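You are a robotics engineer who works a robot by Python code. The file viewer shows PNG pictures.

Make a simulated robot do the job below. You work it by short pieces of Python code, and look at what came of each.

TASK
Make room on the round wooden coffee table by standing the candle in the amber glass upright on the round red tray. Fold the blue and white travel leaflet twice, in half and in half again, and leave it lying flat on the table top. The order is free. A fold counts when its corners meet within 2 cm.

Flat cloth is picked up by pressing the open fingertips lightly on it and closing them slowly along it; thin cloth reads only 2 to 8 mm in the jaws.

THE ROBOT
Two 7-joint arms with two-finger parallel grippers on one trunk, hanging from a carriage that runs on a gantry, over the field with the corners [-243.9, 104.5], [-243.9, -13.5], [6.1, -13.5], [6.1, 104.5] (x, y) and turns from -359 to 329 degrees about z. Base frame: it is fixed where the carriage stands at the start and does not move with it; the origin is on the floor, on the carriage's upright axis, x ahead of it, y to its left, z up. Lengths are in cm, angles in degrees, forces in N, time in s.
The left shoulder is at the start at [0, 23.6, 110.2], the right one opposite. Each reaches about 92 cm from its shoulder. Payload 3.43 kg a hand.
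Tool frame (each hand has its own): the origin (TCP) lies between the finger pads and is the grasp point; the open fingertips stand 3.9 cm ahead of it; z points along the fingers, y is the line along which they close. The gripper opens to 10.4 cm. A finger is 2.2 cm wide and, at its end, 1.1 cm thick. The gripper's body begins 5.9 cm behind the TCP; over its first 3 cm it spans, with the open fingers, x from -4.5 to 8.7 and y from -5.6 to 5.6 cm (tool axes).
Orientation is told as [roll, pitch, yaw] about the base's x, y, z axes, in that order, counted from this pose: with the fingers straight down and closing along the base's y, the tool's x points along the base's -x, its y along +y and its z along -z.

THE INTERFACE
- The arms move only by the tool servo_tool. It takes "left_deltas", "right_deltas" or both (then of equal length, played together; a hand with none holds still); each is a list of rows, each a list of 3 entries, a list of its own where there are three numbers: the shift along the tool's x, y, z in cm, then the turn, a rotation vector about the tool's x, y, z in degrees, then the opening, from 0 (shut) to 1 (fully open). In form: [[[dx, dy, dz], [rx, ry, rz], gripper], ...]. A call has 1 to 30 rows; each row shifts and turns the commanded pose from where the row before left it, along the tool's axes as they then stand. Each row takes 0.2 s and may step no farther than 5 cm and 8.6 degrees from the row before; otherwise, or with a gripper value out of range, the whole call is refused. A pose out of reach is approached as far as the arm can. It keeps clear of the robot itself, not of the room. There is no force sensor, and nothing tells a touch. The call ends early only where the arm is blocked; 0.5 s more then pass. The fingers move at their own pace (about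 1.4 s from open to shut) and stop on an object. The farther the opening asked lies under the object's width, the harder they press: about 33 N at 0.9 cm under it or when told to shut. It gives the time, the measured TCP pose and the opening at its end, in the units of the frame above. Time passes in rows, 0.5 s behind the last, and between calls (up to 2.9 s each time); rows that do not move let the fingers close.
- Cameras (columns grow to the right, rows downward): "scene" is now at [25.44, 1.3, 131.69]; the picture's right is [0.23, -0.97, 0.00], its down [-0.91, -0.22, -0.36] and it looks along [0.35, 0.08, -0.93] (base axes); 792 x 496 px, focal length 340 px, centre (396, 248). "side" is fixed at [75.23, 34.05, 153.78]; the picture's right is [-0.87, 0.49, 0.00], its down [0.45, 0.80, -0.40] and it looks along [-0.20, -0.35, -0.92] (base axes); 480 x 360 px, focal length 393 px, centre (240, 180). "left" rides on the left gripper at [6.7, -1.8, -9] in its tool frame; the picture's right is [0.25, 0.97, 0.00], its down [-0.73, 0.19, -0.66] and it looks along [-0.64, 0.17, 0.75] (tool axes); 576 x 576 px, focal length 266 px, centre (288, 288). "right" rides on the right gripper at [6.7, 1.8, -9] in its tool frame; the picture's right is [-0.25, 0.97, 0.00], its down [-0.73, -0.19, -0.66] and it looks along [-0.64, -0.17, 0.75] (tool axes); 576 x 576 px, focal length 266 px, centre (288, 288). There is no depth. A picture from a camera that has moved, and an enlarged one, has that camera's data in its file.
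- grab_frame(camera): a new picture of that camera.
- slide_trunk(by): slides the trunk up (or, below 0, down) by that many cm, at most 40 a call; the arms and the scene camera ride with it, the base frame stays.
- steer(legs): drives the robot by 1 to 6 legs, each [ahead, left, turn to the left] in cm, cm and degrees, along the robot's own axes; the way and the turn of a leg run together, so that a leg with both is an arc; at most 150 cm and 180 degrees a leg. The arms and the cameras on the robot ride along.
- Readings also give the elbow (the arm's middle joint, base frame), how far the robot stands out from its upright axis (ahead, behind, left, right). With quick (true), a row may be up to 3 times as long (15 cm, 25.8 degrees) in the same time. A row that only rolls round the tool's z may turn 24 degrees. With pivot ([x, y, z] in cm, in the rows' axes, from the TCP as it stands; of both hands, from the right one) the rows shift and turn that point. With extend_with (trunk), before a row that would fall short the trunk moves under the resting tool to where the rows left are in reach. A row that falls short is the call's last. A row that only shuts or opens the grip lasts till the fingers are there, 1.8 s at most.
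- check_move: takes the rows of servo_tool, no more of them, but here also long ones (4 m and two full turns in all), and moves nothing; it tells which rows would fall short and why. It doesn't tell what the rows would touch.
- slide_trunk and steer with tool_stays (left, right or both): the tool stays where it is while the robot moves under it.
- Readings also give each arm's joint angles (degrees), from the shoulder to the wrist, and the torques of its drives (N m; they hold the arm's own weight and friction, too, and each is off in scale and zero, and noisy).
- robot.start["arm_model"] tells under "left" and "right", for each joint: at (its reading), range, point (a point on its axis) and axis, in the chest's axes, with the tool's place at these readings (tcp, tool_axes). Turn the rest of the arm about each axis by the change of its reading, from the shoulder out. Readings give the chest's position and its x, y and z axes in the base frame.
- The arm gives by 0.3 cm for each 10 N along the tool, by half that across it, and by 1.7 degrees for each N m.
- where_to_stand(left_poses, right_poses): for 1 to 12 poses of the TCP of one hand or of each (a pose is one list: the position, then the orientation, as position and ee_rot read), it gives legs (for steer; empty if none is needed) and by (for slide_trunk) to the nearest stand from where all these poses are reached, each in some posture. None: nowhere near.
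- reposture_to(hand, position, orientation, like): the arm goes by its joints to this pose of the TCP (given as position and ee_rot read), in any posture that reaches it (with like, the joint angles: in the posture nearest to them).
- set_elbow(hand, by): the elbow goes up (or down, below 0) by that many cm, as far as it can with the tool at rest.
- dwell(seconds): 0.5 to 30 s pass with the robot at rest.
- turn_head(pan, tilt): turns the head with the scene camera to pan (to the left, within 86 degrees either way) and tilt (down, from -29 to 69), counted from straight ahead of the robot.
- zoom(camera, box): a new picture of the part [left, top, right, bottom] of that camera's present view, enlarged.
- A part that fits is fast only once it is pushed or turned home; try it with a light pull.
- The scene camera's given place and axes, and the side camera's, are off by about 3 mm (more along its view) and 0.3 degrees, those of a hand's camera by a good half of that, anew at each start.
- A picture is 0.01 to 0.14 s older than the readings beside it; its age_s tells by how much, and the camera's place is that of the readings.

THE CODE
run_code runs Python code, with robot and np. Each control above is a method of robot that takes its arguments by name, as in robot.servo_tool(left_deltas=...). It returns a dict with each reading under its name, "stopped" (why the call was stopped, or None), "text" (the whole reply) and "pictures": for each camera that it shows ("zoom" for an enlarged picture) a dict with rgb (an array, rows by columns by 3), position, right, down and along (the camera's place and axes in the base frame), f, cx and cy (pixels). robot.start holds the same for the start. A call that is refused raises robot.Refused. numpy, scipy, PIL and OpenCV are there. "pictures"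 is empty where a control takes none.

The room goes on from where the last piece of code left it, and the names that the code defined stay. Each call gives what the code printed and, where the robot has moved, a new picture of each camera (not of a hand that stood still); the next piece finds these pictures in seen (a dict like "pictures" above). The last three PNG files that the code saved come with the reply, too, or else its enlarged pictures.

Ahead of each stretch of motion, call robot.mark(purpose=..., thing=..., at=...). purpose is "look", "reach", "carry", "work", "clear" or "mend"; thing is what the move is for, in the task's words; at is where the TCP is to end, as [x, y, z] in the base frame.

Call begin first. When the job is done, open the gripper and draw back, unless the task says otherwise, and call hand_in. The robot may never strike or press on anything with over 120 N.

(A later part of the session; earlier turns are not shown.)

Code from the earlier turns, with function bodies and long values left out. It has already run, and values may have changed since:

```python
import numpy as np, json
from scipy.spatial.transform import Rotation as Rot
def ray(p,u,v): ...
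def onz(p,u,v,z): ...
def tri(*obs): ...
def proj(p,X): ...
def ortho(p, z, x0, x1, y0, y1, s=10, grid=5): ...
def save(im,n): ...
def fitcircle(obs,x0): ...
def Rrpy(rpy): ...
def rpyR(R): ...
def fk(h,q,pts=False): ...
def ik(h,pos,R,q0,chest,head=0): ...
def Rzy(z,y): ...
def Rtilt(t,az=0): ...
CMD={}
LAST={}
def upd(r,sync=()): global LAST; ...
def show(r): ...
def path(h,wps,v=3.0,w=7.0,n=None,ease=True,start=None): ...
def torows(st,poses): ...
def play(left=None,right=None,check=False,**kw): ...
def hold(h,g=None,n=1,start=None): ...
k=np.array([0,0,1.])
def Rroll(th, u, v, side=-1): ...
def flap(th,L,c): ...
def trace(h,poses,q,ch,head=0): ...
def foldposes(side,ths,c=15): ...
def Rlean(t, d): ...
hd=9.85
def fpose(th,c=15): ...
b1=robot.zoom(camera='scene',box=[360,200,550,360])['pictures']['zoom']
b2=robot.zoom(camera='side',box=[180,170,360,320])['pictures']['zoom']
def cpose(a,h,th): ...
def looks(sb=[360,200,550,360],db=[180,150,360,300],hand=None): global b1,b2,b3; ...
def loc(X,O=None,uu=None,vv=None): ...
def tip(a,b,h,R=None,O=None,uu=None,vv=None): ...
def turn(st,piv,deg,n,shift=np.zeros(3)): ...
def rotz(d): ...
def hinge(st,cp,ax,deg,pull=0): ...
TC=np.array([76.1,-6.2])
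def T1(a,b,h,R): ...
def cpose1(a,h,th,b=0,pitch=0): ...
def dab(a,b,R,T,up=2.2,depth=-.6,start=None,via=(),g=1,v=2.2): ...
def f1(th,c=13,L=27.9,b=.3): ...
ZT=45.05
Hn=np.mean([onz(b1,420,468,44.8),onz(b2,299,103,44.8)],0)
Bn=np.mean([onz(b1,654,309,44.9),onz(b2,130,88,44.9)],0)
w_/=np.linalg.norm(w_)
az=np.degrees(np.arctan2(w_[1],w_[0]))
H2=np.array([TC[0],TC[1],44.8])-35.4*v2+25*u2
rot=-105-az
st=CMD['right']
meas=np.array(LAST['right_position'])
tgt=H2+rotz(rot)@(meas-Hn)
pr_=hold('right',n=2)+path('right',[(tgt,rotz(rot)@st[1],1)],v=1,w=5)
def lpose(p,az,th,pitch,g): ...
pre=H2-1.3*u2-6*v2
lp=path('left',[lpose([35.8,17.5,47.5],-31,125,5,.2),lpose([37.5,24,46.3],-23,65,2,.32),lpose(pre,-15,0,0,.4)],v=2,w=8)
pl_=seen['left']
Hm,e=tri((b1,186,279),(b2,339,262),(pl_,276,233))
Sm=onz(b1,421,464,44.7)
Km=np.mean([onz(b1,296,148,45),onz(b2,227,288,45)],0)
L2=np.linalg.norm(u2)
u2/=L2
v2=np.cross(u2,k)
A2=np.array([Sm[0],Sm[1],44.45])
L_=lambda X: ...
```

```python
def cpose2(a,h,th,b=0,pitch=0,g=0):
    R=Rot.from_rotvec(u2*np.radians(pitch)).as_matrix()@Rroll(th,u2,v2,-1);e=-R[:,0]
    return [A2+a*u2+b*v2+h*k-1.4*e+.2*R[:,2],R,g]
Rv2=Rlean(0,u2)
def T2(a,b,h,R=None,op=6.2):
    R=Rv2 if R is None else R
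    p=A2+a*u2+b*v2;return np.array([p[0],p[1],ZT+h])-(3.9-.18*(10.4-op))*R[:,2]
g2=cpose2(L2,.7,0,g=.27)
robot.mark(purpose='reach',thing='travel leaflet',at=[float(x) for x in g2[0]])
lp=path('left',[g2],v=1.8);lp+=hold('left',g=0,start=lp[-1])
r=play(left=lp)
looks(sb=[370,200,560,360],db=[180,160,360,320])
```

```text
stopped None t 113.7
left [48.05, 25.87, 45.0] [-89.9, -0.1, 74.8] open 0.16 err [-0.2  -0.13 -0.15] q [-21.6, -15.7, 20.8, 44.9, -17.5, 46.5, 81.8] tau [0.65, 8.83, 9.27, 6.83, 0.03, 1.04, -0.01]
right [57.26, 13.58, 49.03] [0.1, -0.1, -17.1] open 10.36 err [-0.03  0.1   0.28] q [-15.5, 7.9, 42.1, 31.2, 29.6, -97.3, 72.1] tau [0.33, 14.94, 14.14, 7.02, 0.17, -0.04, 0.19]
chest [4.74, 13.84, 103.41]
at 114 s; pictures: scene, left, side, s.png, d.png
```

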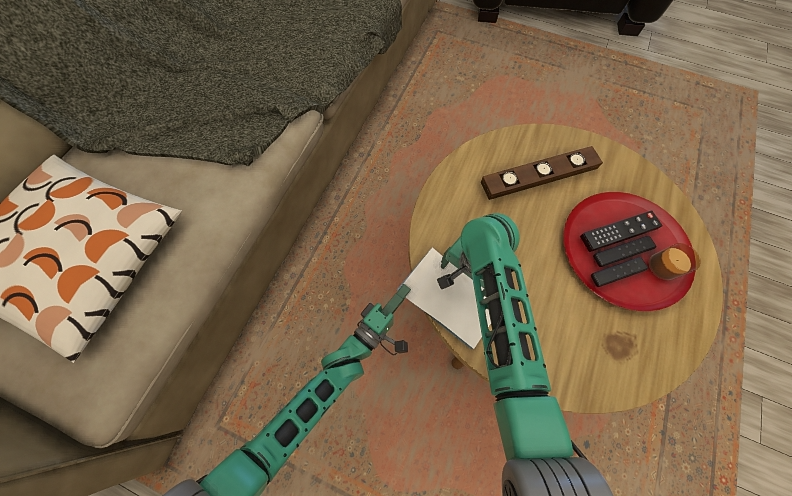

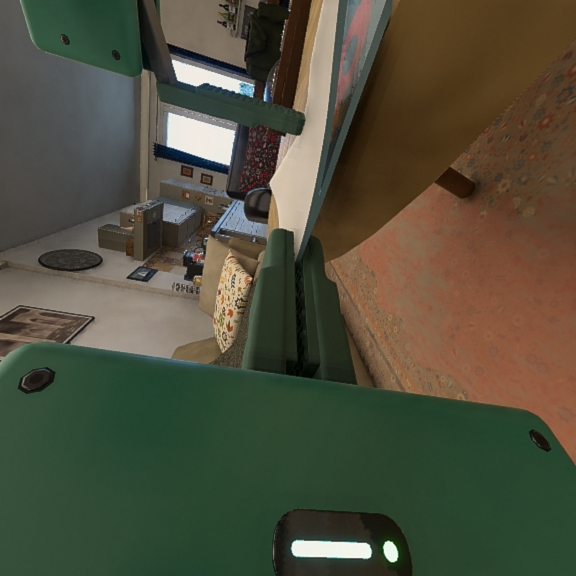

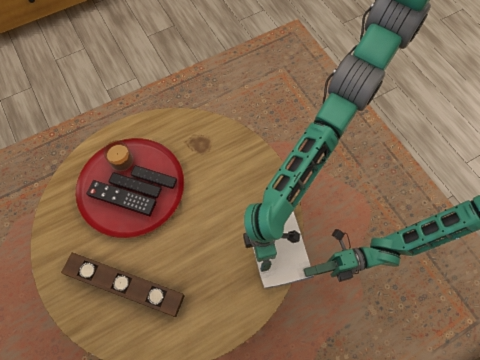

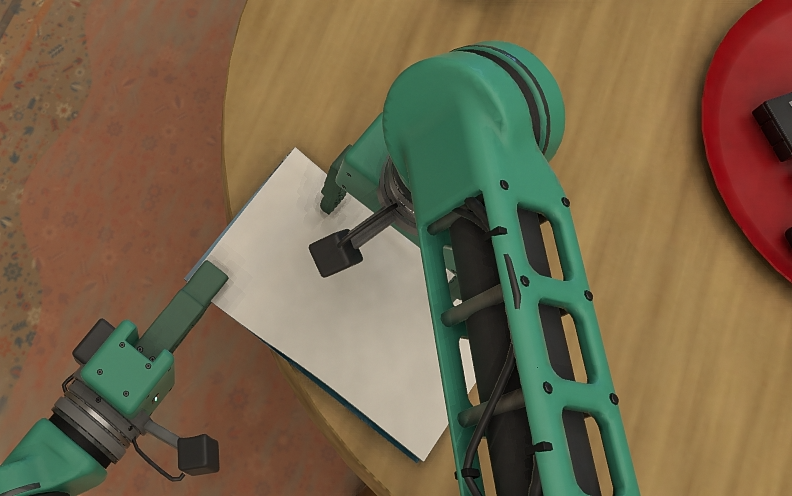

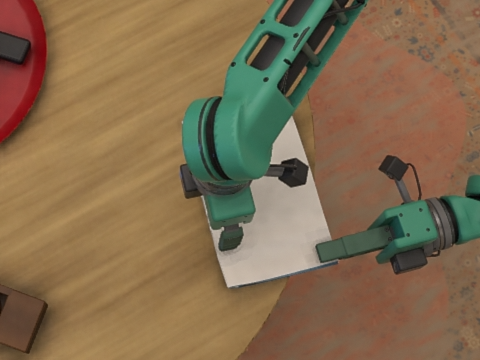

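```python
robot.mark(purpose='reach',thing='travel leaflet',at=[float(x) for x in T2(-.2,9,0)])
p0=CMD['right'][0].copy();R_=CMD['right'][1]
pr_=path('right',[(p0+2.2*k,R_,1),(T2(5,10.5,3.5,op=8),rotz(-40)@Rv2,.75),(T2(-.2,9,2.0),Rv2,.596)],v=2,w=8)
r=play(right=pr_)
looks(sb=[370,200,560,360],db=[180,160,360,320])
```

```text
stopped None t 117.1
left [48.04, 25.85, 45.1] [-89.8, -0.2, 74.8] open 0.16 err [-0.21 -0.15 -0.05] q [-21.6, -16.1, 21.9, 43.9, -17.5, 46.8, 81.7] tau [0.28, 8.52, 9.4, 6.95, 0.11, 0.95, -0.04]
right [51.0, 3.2, 50.3] [0.0, -0.2, 74.5] open 6.2 err [-0.13 -0.14  0.11] q [-6.8, -17.3, 47.1, 59.5, 34.8, -108.1, -23.2] tau [0.7, 11.52, 16.11, 9.24, 0.1, -0.24, 0.23]
chest [4.69, 13.84, 103.42]
at 117 s; pictures: scene, right, side, s.png, d.png
```

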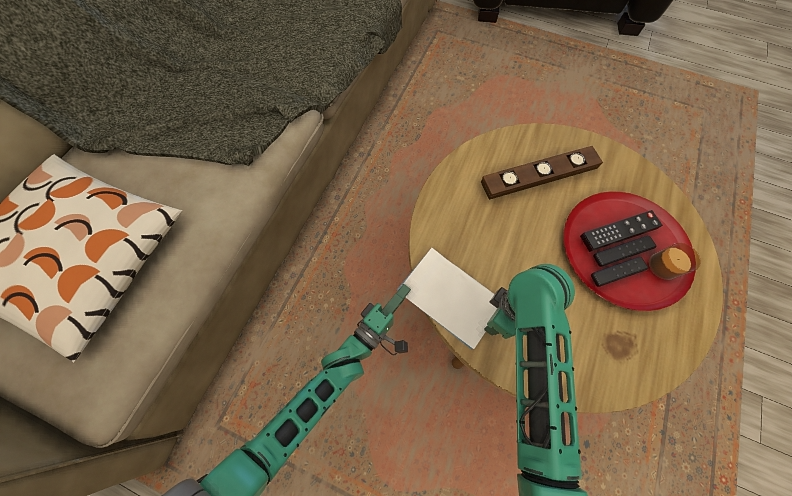

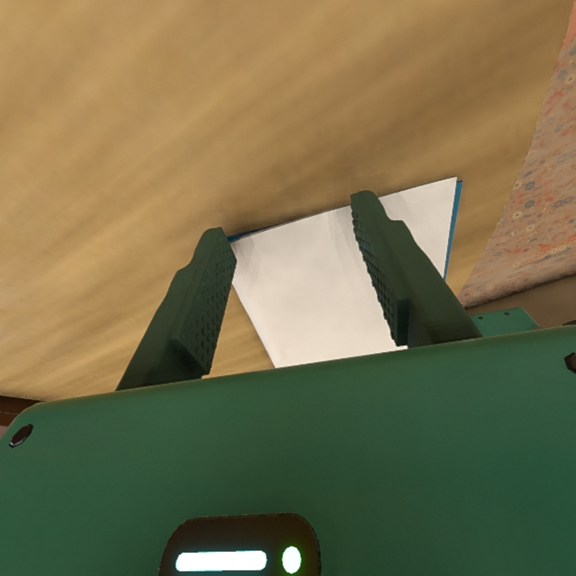

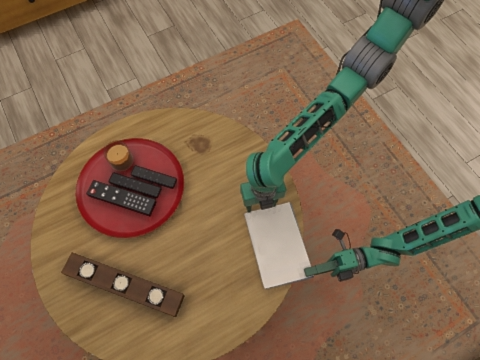

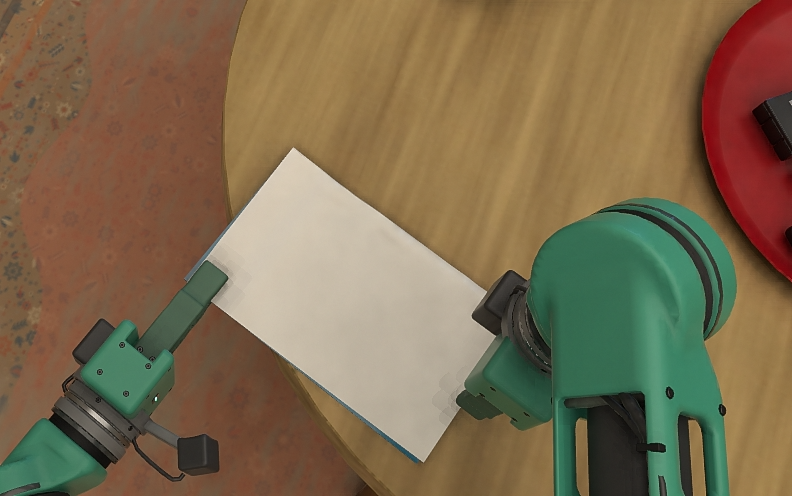

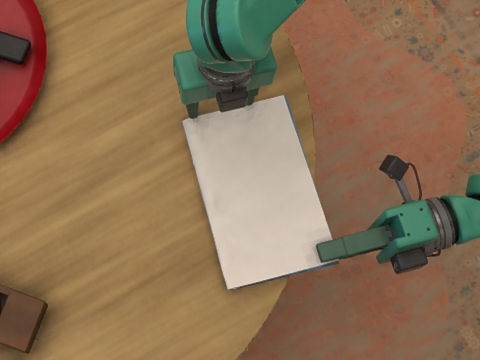

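```python
pr=seen['right']
print([L_(onz(pr,x,y,45.3)) for x,y in [(457,177),(350,205),(240,238)]],L_(onz(pr,462,181,45.05)),L_(LAST['right_position']))
print('side',[L_(onz(b2,x,y,45)) for x,y in [(285,95),(183,120),(228,289),(338,263)]],'scene',[L_(onz(b1,x,y,44.9)) for x,y in [(423,463),(294,149),(185,279)]])
def f2(th,c=11):
    a,h=flap(th,L2,c);return cpose2(a,h+.7,th)
robot.mark(purpose='work',thing='travel leaflet',at=[float(x) for x in cpose2(0,2,180)[0]])
pr_=path('right',[(T2(-.25,9,.7),Rv2,None)],v=.7,ease=False)
pr_+=path('right',[(T2(-.25,9,-.35),Rv2,None)],v=.35,ease=False,start=pr_[-1])
lp=hold('left',n=len(pr_))+[f2(t) for t in [2,6]+list(np.arange(12,97,6.5))+[100]]
play(left=lp,right=pr_,check=True)
```

```text
[array([-0.15, -0.06,  0.85]), array([-0.05,  5.36,  0.85]), array([ 0.34, 11.92,  0.85])] [ 0.26 -0.48  0.6 ] [-0.37  8.91  5.85]
side [array([ 0.4 , -0.  ,  0.55]), array([ 0.49, 13.8 ,  0.55]), array([22.43, 13.85,  0.55]), array([22.71,  0.1 ,  0.55])] scene [array([-0.07,  0.04,  0.45]), array([21.99, 13.91,  0.45]), array([22.12, -0.13,  0.45])]
every row is in reach
at 117 s; pictures: scene, side
```

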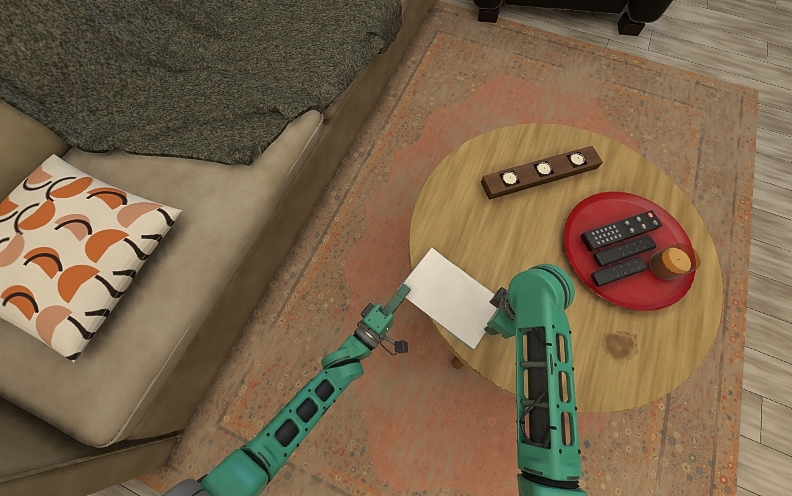

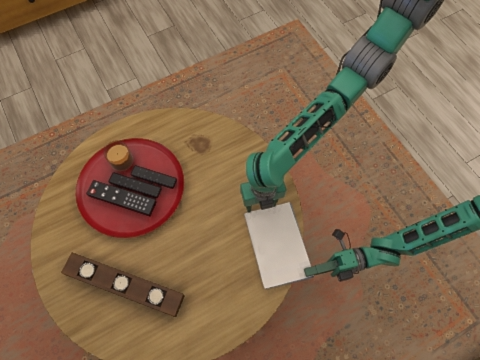

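```python
pr_=path('right',[(T2(0.05,8.9,.7),Rv2,None)],v=.7,ease=False)
pr_+=path('right',[(T2(0.05,8.9,-.35),Rv2,None)],v=.35,ease=False,start=pr_[-1])
lp=hold('left',n=len(pr_)+1)+[f2(t) for t in [2,6]+list(np.arange(12,97,6.5))+[100]]
r=play(left=lp,right=pr_)
looks(sb=[370,200,560,360],db=[180,160,360,320])
```

```text
stopped None t 122.4
left [45.38, 16.23, 56.49] [88.0, -80.0, -103.3] open 0.16 err [-0.27 -0.35 -0.23] q [-41.8, -37.3, 41.9, 62.4, 29.6, 32.4, -52.8] tau [1.17, 7.47, 10.28, 9.2, -0.47, 0.73, 0.02]
right [51.13, 3.65, 48.29] [0.0, -0.4, 74.5] open 6.19 err [0.03 0.04 0.45] q [-7.2, -15.4, 44.6, 57.4, 33.2, -104.5, -24.5] tau [0.42, 9.59, 11.24, 6.51, 0.14, 0.29, 0.1]
chest [4.7, 13.8, 103.42]
at 122 s; pictures: scene, right, left, side, s.png, d.png
```

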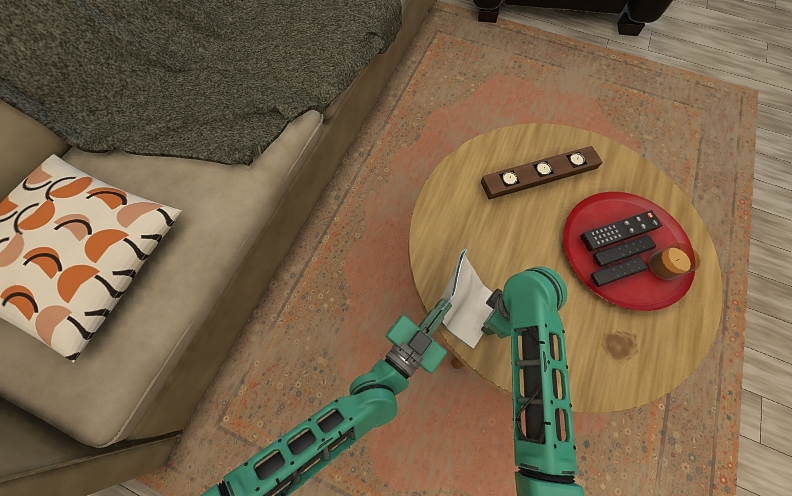

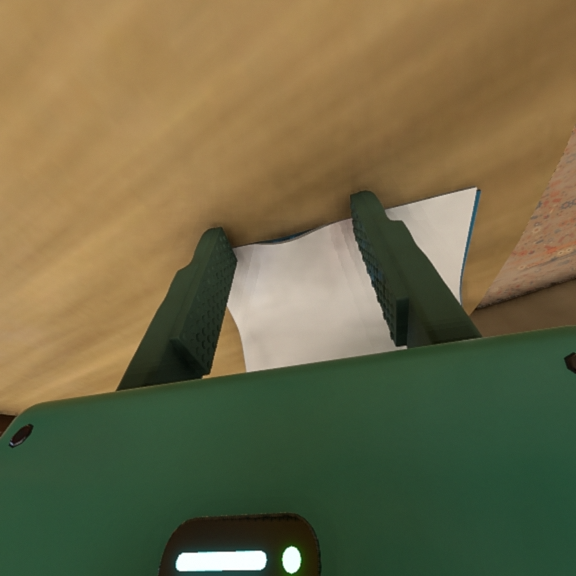

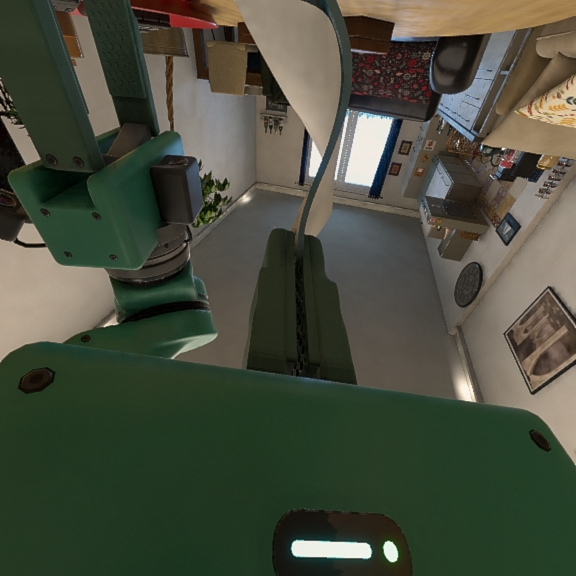

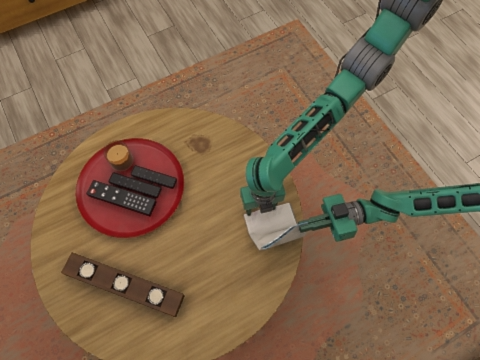

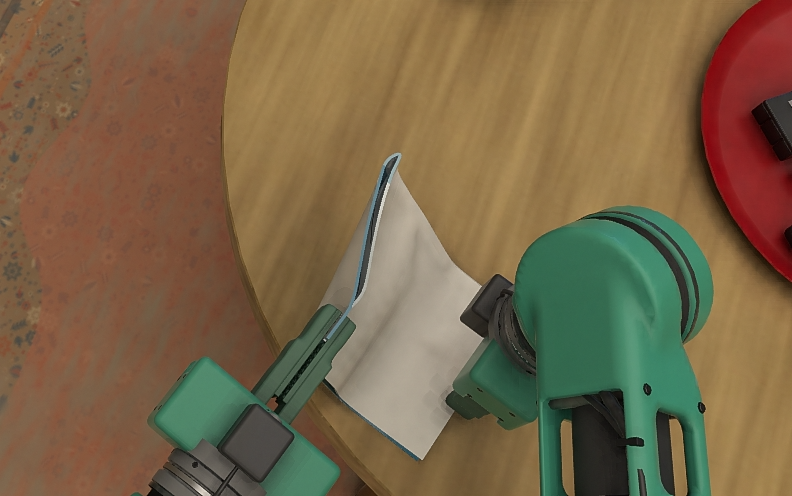

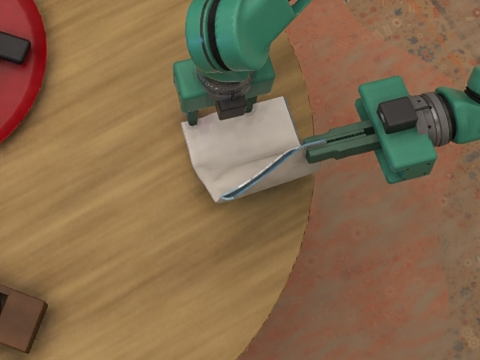

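```python
c,e=tri((b1,401,154),(b2,218,201));print('K',L_(c),e)
c,e=tri((b1,453,264),(b2,194,166));print('bend',L_(c),e)
c1=robot.zoom(camera='scene',box=[425,240,515,350])
c2=robot.zoom(camera='side',box=[235,195,315,260])
c3=robot.zoom(camera='right',box=[200,170,500,390])
for x,y in [(328,5),(345,50),(343,110),(325,160),(305,210)]:
    o,d=ray(seen['left'],x,y);t=-((o-A2)@v2)/(d@v2);print(L_(o+t*d))
```

```text
K [14.28 13.62 12.59] [0.23, 0.23]
bend [ 6.58 14.    0.28] [0.12, 0.12]
[11.12 -0.    4.17]
[11.69  0.    4.91]
[11.91  0.    6.17]
[11.62  0.    7.52]
[11.19  0.    9.23]
at 122 s; pictures: 188_zoom.png, 189_zoom.png, 190_zoom.png
```

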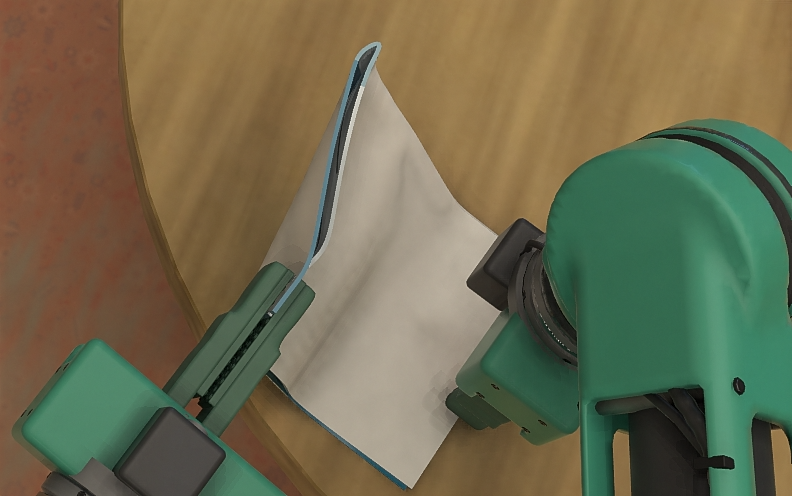

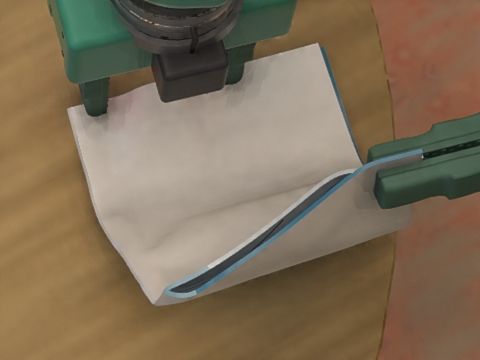

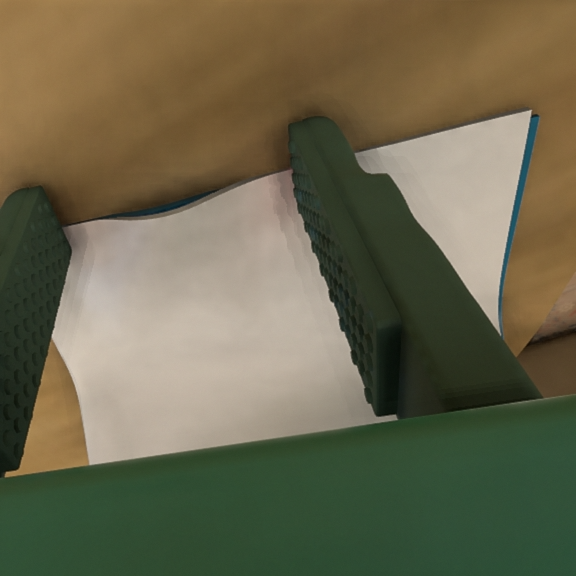

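```python
robot.mark(purpose='work',thing='travel leaflet',at=[float(x) for x in T2(10.2,9.5,0)])
lp=path('left',[f2(75),f2(50),f2(22,c=6)],v=2,w=8)
n0=len(lp)-3
p0=CMD['right'][0].copy()
pr_=hold('right',n=n0)+path('right',[(p0+2.3*k,None,None),(T2(6,9.3,4),Rv2,None),(T2(10.1,9.5,3),Rv2,None),(T2(10.2,9.5,.9),Rv2,None)],v=2)
pr_+=path('right',[(T2(10.2,9.5,-.8),Rv2,None)],v=.4,ease=False,start=pr_[-1])
print(len(pr_))
r=play(left=lp,right=pr_)
looks(sb=[370,200,560,360],db=[180,160,360,320])
```

```text
24
stopped None t 127.4
left [47.89, 25.15, 48.73] [-89.9, -22.1, 74.9] open 0.16 err [-0.19 -0.23 -0.08] q [-23.0, -23.3, 25.3, 54.5, -13.6, 38.9, 60.8] tau [0.48, 7.74, 8.71, 7.38, 0.15, 1.07, -0.02]
right [54.43, 13.36, 48.4] [0.0, -0.3, 74.4] open 6.19 err [0.05 0.13 1.01] q [-16.6, 2.2, 38.5, 42.9, 31.2, -100.4, -17.0] tau [1.29, 10.54, 9.32, 4.08, -0.36, 0.78, 0.15]
chest [4.7, 13.8, 103.45]
at 128 s; pictures: scene, right, left, side, s.png, d.png
```

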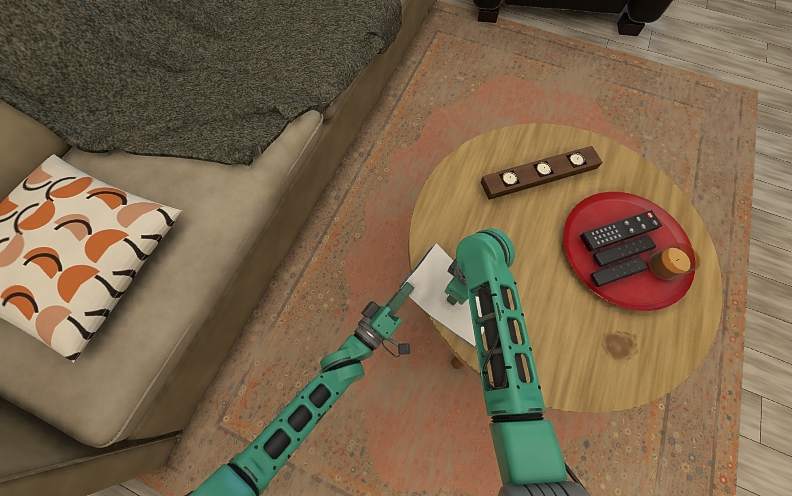

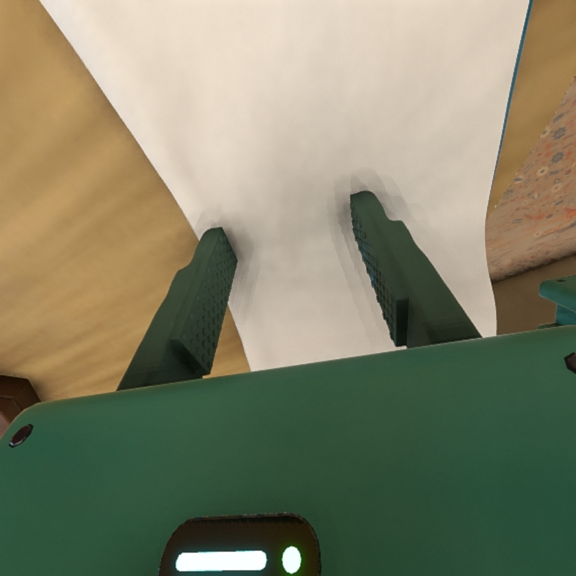

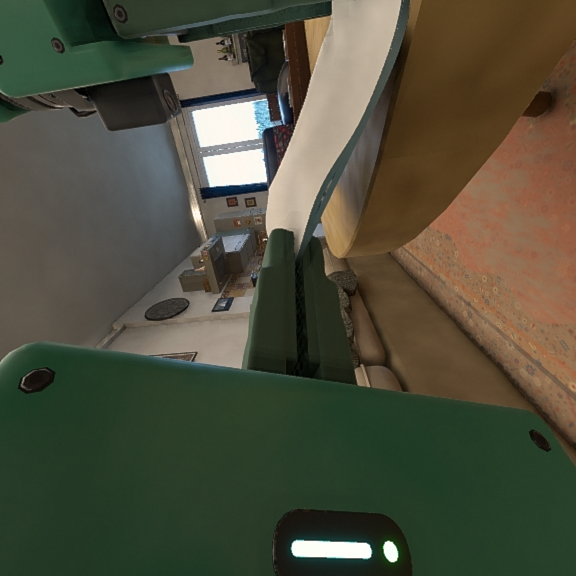

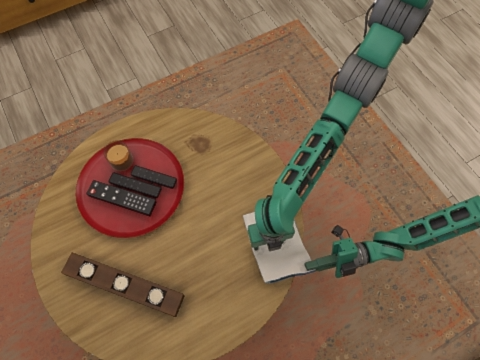

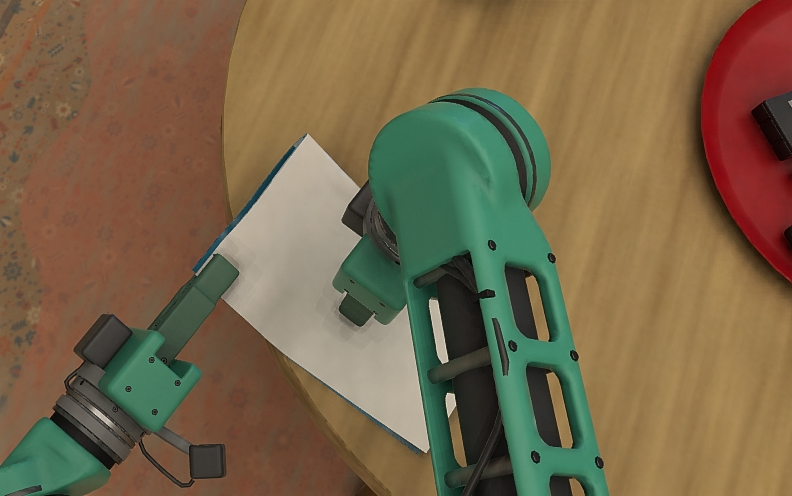

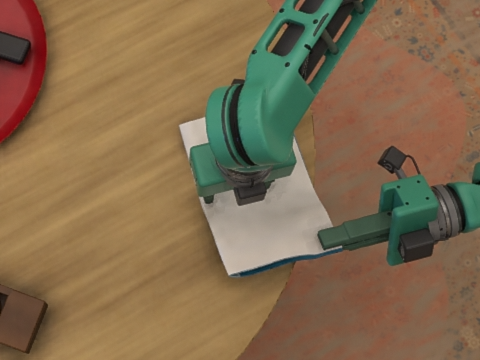

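```python
print('S',L_(onz(b1,426,454,44.9)),'far',L_(onz(b2,179,125,45)),L_(LAST['right_position']))
st=list(CMD['right']);tipz=3.9-.18*4.2
pv=A2+9.1*u2+9.5*v2;pv[2]=ZT-.8
def leanpose(d,up):
    Q=Rot.from_rotvec(v2*np.radians(d)).as_matrix();return [pv+Q@(st[0]-pv)+up*k,Q@st[1],st[2]]
pr_=[leanpose(25*t,.3*t) for t in (.08,.25,.45,.65,.85,1)]
print(pr_[-1][1][:,2]@u2)
def rul(ang,th,rad): 
    a=np.radians(ang);return cpose2(11.2+rad*np.cos(a),1.1+rad*np.sin(a),th,b=0.1)
lp=path('left',[rul(40,44,10.9),rul(62,68,10.9),rul(84,92,10.8),rul(102,112,10.6)],v=1.5,w=7)
play(left=lp,right=pr_,check=True)
r=play(left=lp,right=pr_)
looks(sb=[370,200,560,360],db=[180,160,360,320])
```

```text
S [0.06 0.73 0.45] far [ 1.02 14.47  0.55] [10.34  9.52  3.95]
0.4226182617406995
every row is in reach
stopped None t 131.6
left [45.18, 14.85, 54.54] [90.2, -68.0, -105.3] open 0.16 err [-0.15 -0.17 -0.08] q [-44.9, -32.6, 38.1, 58.8, 30.1, 37.2, -66.7] tau [0.28, 7.12, 10.3, 8.77, -0.54, 0.73, -0.04]
right [54.1, 11.9, 48.38] [-0.1, -25.4, 74.6] open 6.19 err [0.1  0.05 0.52] q [-6.4, -11.9, 39.8, 56.5, 47.3, -85.2, -38.3] tau [0.28, 9.27, 11.63, 6.71, -0.32, -0.01, 0.11]
chest [4.76, 13.83, 103.42]
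at 132 s; pictures: scene, right, left, side, s.png, d.png
```

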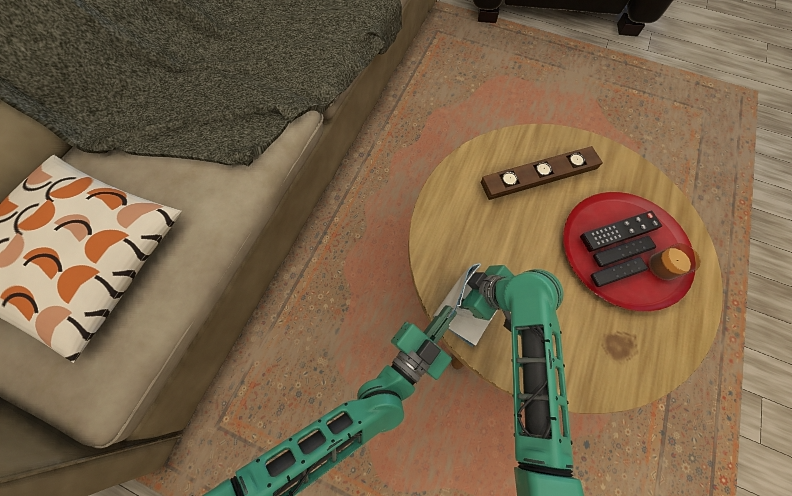

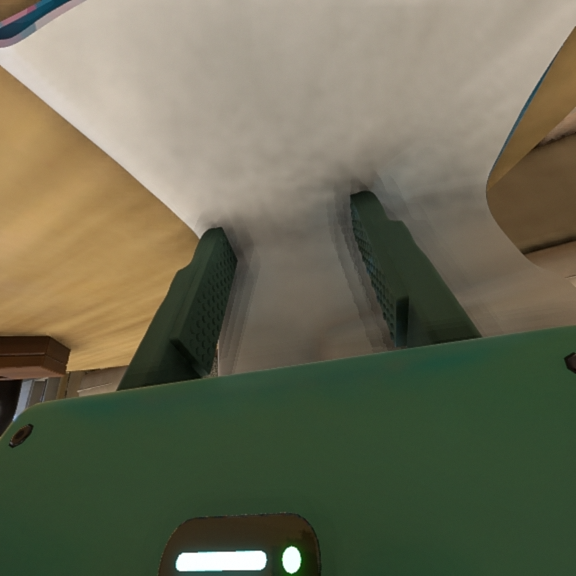

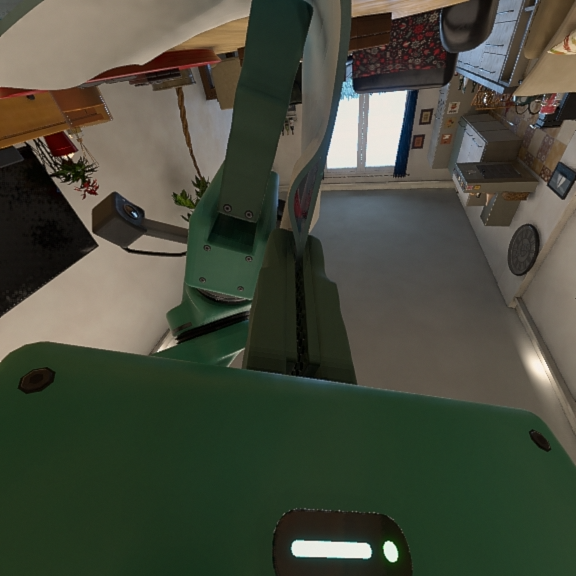

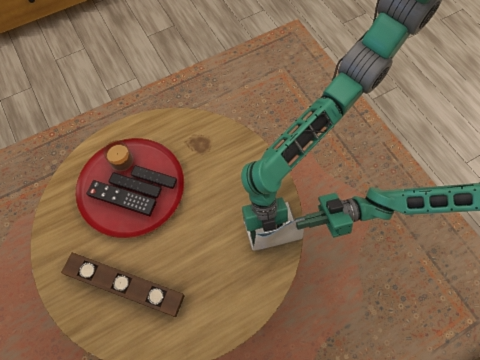

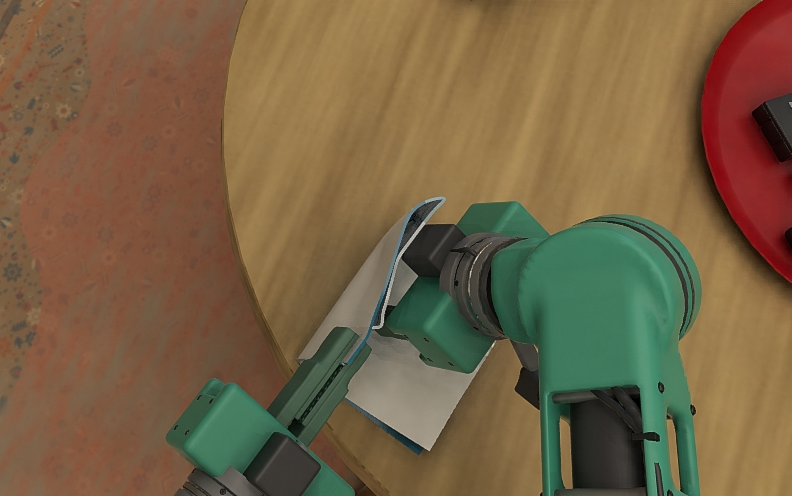

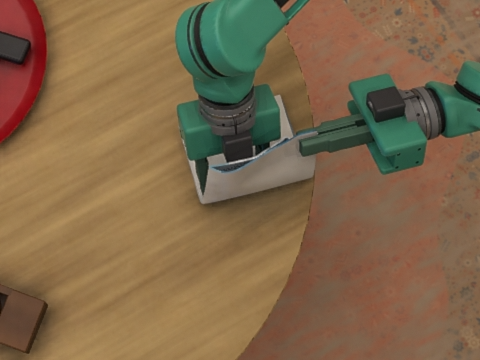

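```python
robot.mark(purpose='work',thing='travel leaflet',at=[float(x) for x in T2(.6,9.5,0)])
p0=CMD['right'][0].copy();R_=CMD['right'][1]
pr_=path('right',[(p0+1.4*k-.7*u2,R_,None),(T2(5,9.5,2.6,Rlean(18,u2)),Rlean(18,u2),None),(T2(.6,9.4,2.4),Rv2,None)],v=1.5,w=5)
r=play(right=pr_)
looks(sb=[370,200,560,360],db=[180,160,360,320],hand='left')
```

```text
stopped None t 133.9
left [44.9, 14.92, 54.52] [89.9, -67.9, -105.2] open 0.16 err [-0.43 -0.1  -0.1 ] q [-44.9, -32.8, 38.2, 58.9, 30.3, 37.1, -66.8] tau [0.5, 7.31, 10.95, 8.79, -0.37, 0.67, -0.07]
right [51.59, 3.92, 50.6] [-0.1, -0.1, 74.5] open 6.2 err [-0.14 -0.08  0.01] q [-7.6, -16.0, 47.6, 57.8, 34.8, -108.5, -22.2] tau [0.54, 12.55, 15.85, 8.89, -0.03, -0.24, 0.16]
chest [4.69, 13.83, 103.42]
at 134 s; pictures: scene, right, side, r.png, s.png, d.png
```

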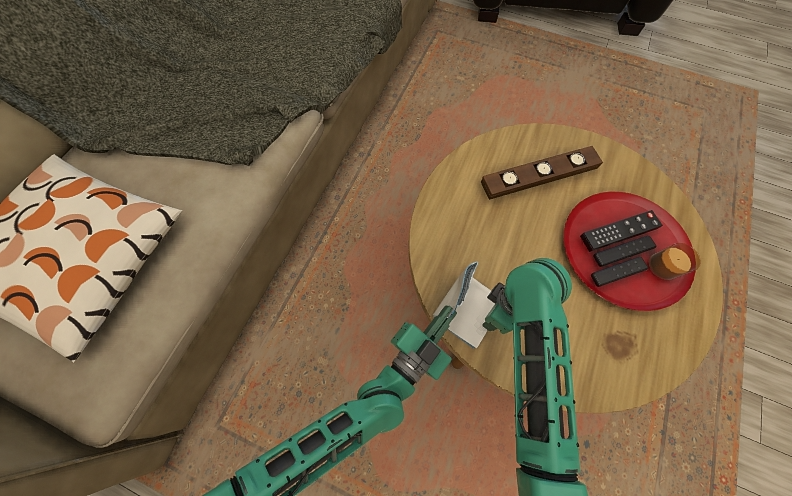

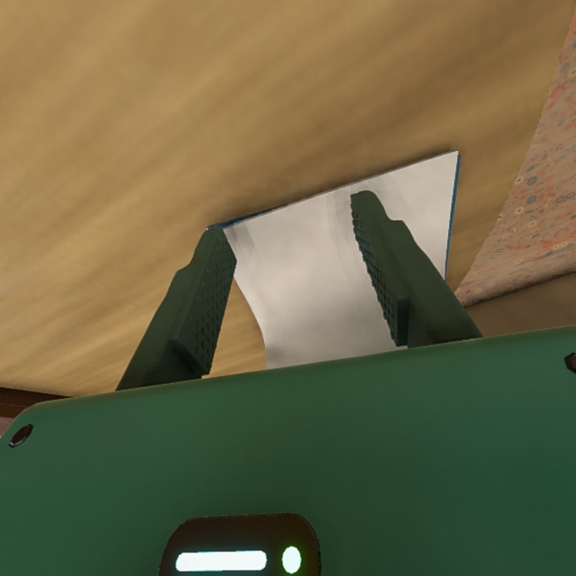

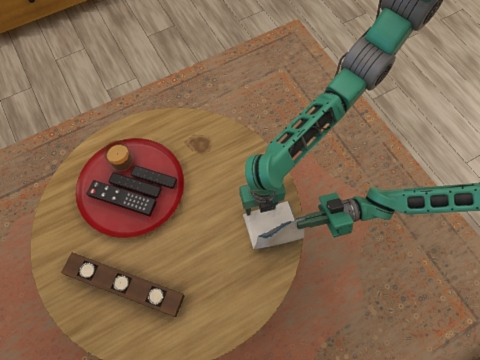

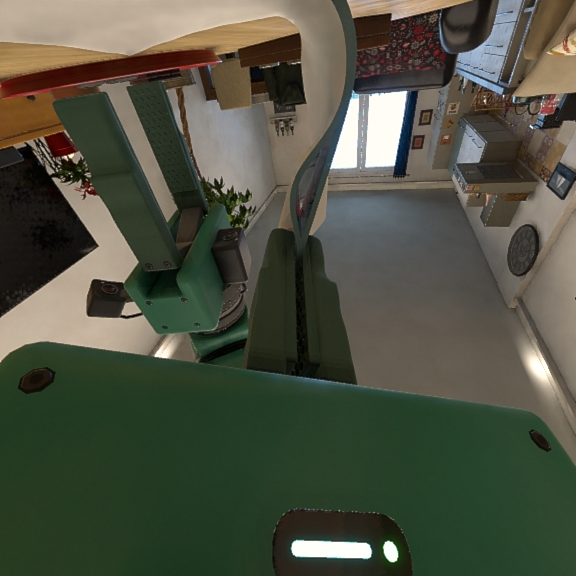

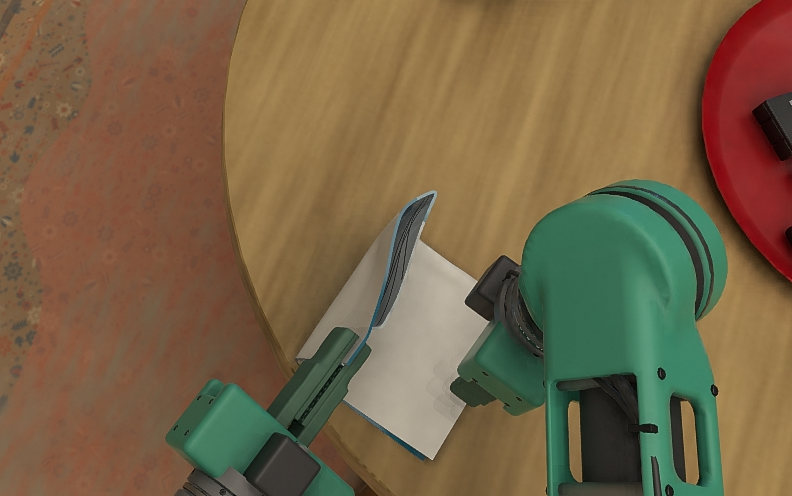

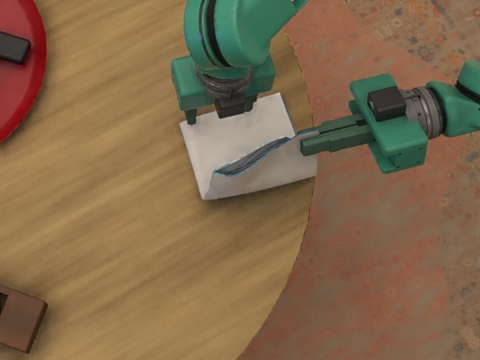

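```python
pr=seen['right']
s1,e=tri((b1,432,461),(b2,279,92),(pr,458,151));print('S',L_(s1),e,[L_(x) for x in (onz(b1,432,461,44.9),onz(b2,279,92,45),onz(pr,458,151,45.3))])
s2,e=tri((b2,179,122),(pr,208,229));print('F',L_(s2),e,[L_(x) for x in (onz(b2,179,122,45),onz(pr,208,229,45.3))])
c,e=tri((b1,436,191),(b2,215,172));print('K',L_(c),e)
print('edge',[L_(onz(pr,x,y,45.4)) for x,y in [(240,222),(290,205),(350,185),(400,168)]])
print('bend',L_(onz(b2,204,199,46)),L_(onz(b2,316,176,46.5)))
```

```text
S [-0.36  0.49  0.67] [0.12, 0.26, 0.22] [array([-0.5 ,  0.57,  0.45]), array([-0.19,  0.64,  0.55]), array([-0.47,  0.34,  0.85])]
F [ 0.56 14.36  0.34] [0.01, 0.01] [array([ 0.63, 14.37,  0.55]), array([ 0.32, 14.14,  0.85])]
K [10.92 13.03 12.21] [0.22, 0.22]
edge [array([ 0.33, 12.09,  0.95]), array([0.07, 9.01, 0.95]), array([-0.19,  5.66,  0.95]), array([-0.41,  3.12,  0.95])]
bend [11.39 13.93  1.55] [12.09 -0.27  2.05]
at 134 s; pictures: none, as the robot has not moved
```

```python
A2=A2-.38*u2+.5*v2;u2=rotz(3.6)@u2;v2=np.cross(u2,k);Rv2=Rlean(0,u2)
robot.mark(purpose='work',thing='travel leaflet',at=[float(x) for x in cpose2(1.5,3,180)[0]])
pr_=path('right',[(T2(0.05,8.8,.8),Rv2,None)],v=.8,ease=False)
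pr_+=path('right',[(T2(0.05,8.8,-.3),Rv2,None)],v=.37,ease=False,start=pr_[-1])
lp=hold('left',n=len(pr_)+1)+path('left',[cpose2(6.2,9.6,138),cpose2(3.4,6.4,163),cpose2(1.9,4,177,pitch=3),cpose2(1.6,3.2,180,pitch=5)],v=1.2,w=6)
play(left=lp,right=pr_,check=True)
r=play(left=lp,right=pr_)
looks(sb=[400,230,550,370],db=[210,170,350,280])
```

```text
every row is in reach
stopped None t 139.0
left [43.55, 8.2, 47.44] [85.0, -0.2, -101.5] open 0.16 err [-0.15 -0.12 -0.19] q [-58.2, -17.2, 38.1, 33.4, 42.5, 53.2, -146.8] tau [0.89, 10.46, 10.94, 7.58, -0.72, 0.36, -0.02]
right [51.44, 3.61, 48.26] [0.0, -0.1, 78.2] open 6.15 err [-0.07 -0.06  0.37] q [-7.3, -14.5, 44.6, 56.3, 32.9, -104.4, -28.1] tau [-0.37, 10.67, 12.62, 7.28, 0.2, 0.22, 0.27]
chest [4.71, 13.81, 103.42]
at 139 s; pictures: scene, right, left, side, s.png, d.png
```

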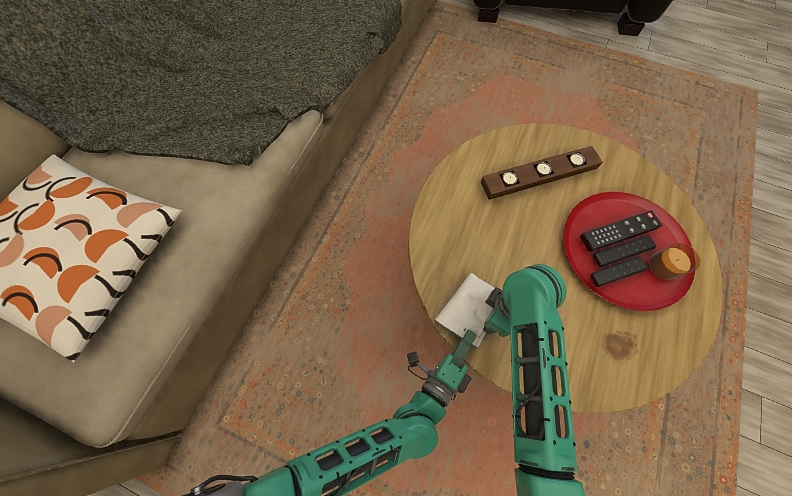

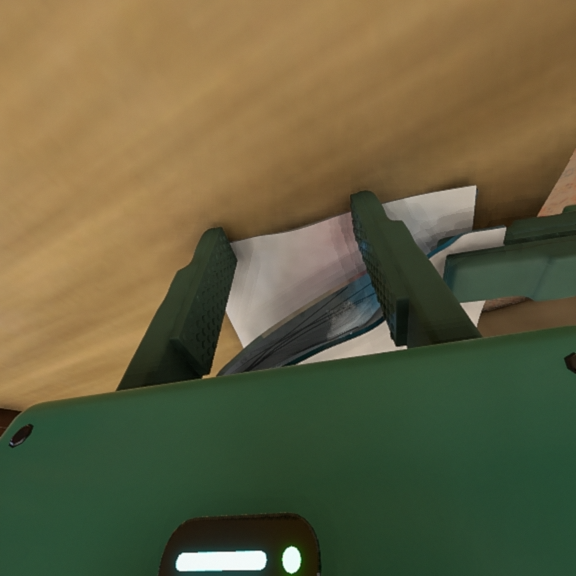

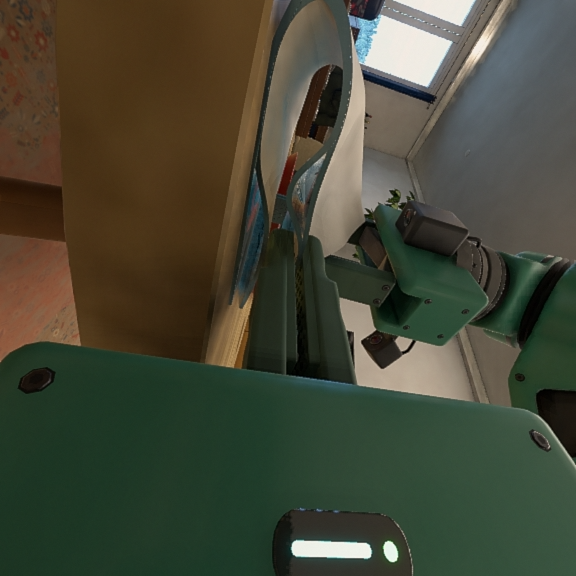

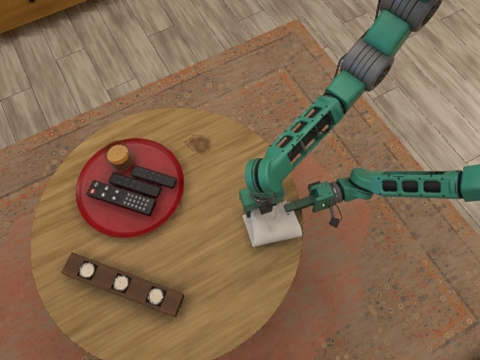

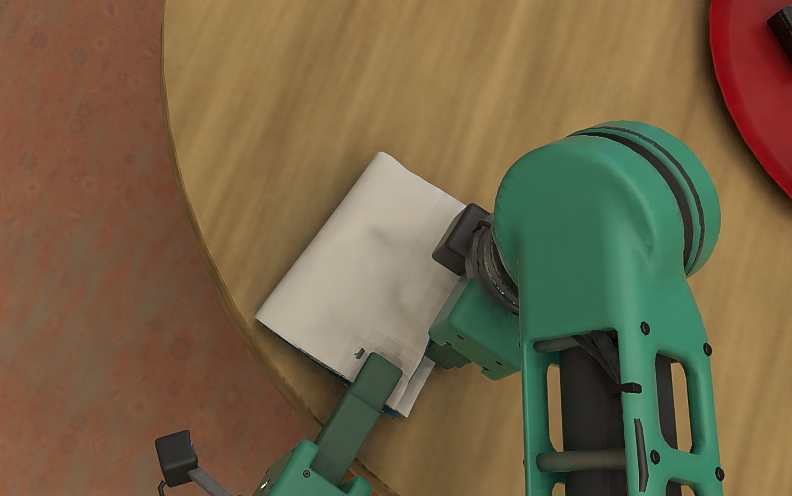

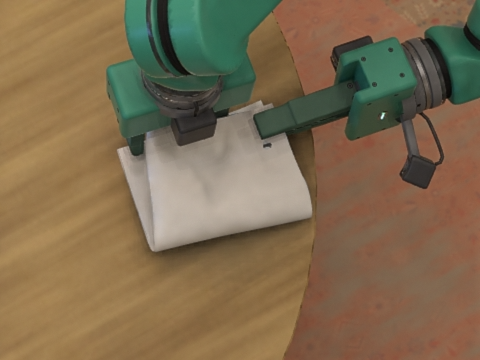

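```python
pr=seen['right'];pl_=seen['left']
print('S white',L_(tri((b1,406,417),(b2,261,100),(pr,476,186))[0]),'S blue',L_(onz(b1,392,418,44.7)))
print('H',L_(tri((b2,272,104),(pr,507,227))[0]))
print('fold near',L_(tri((b1,255,318),(b2,311,217))[0]),'fold far',L_(tri((b1,381,152),(b2,153,251))[0]),'F',L_(onz(b2,117,150,45)))
for z in (48,50,52): print('K?',L_(onz(b2,145,135,z)))
print('left',L_(LAST['left_position']))
c1=robot.zoom(camera='scene',box=[425,265,515,355])
c2=robot.zoom(camera='left',box=[190,0,420,320])
c3=robot.zoom(camera='right',box=[200,150,576,390])
```

```text
S white [-0.09  0.31  0.93] S blue [ 0.41 -0.08  0.25]
H [ 1.18 -0.19  2.67]
fold near [11.25  0.07  0.41] fold far [10.28 14.23  1.8 ] F [ 0.56 14.19  0.55]
K? [ 0.94 11.78  3.55]
K? [ 1.58 12.05  5.55]
K? [ 2.22 12.31  7.55]
left [2.85 0.08 2.99]
at 139 s; pictures: 210_zoom.png, 211_zoom.png, 212_zoom.png
```

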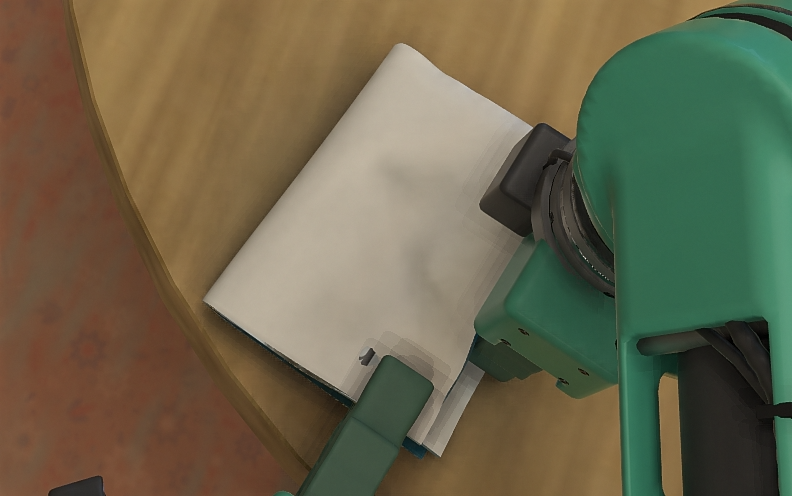

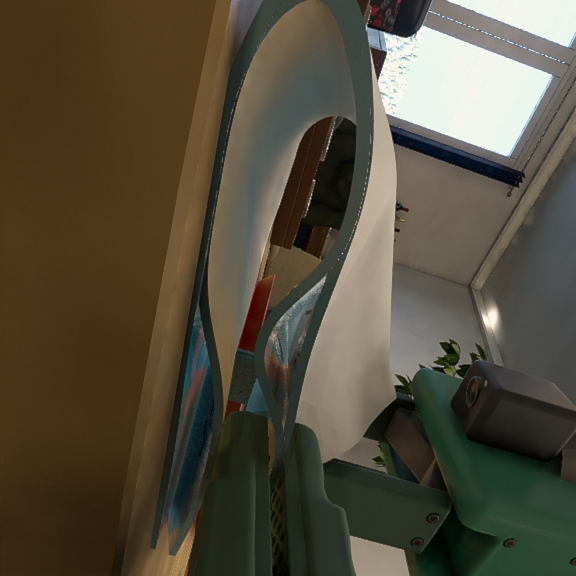

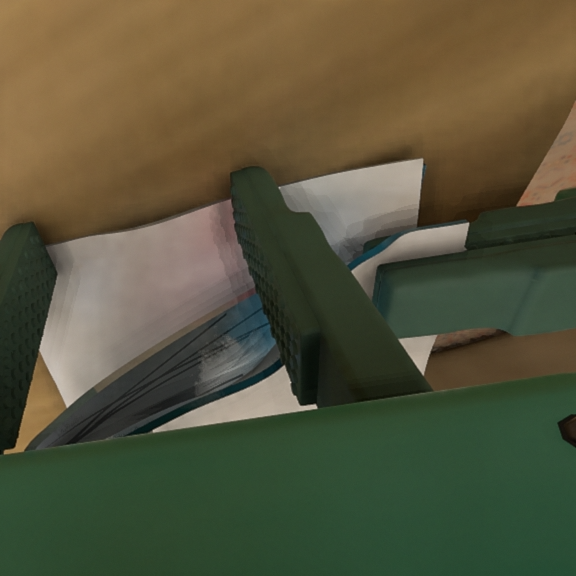

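```python
robot.mark(purpose='work',thing='travel leaflet',at=[float(x) for x in T2(7.4,8.8,0)])
pr_=path('right',[(T2(-.5,8.8,1.5),Rv2,None),(T2(-1,8.8,6),Rv2,None),(T2(1.5,8.8,9.5),Rv2,None),(T2(6,8.8,9),Rv2,None),(T2(7.6,8.8,6.8),Rv2,None)],v=2.2)
lp=hold('left',n=4)+path('left',[cpose2(.6,2.7,180,pitch=9)],v=.4,w=1.5)
r=play(left=lp,right=pr_)
looks(sb=[400,230,550,370],db=[210,170,350,280])
```

```text
stopped None t 142.4
left [43.29, 7.23, 46.88] [81.3, -0.1, -101.4] open 0.16 err [-0.2  -0.11 -0.24] q [-59.4, -17.5, 40.6, 32.3, 49.1, 50.7, -150.9] tau [0.53, 10.65, 11.56, 7.37, -0.54, 0.44, -0.13]
right [52.8, 11.07, 54.97] [-0.1, -0.1, 78.1] open 6.2 err [-0.26  0.01 -0.02] q [-15.1, -9.6, 50.8, 52.2, 37.7, -114.2, -15.2] tau [0.26, 14.47, 17.07, 9.28, 0.06, -0.12, 0.11]
chest [4.7, 13.84, 103.42]
at 142 s; pictures: scene, right, left, side, s.png, d.png
```

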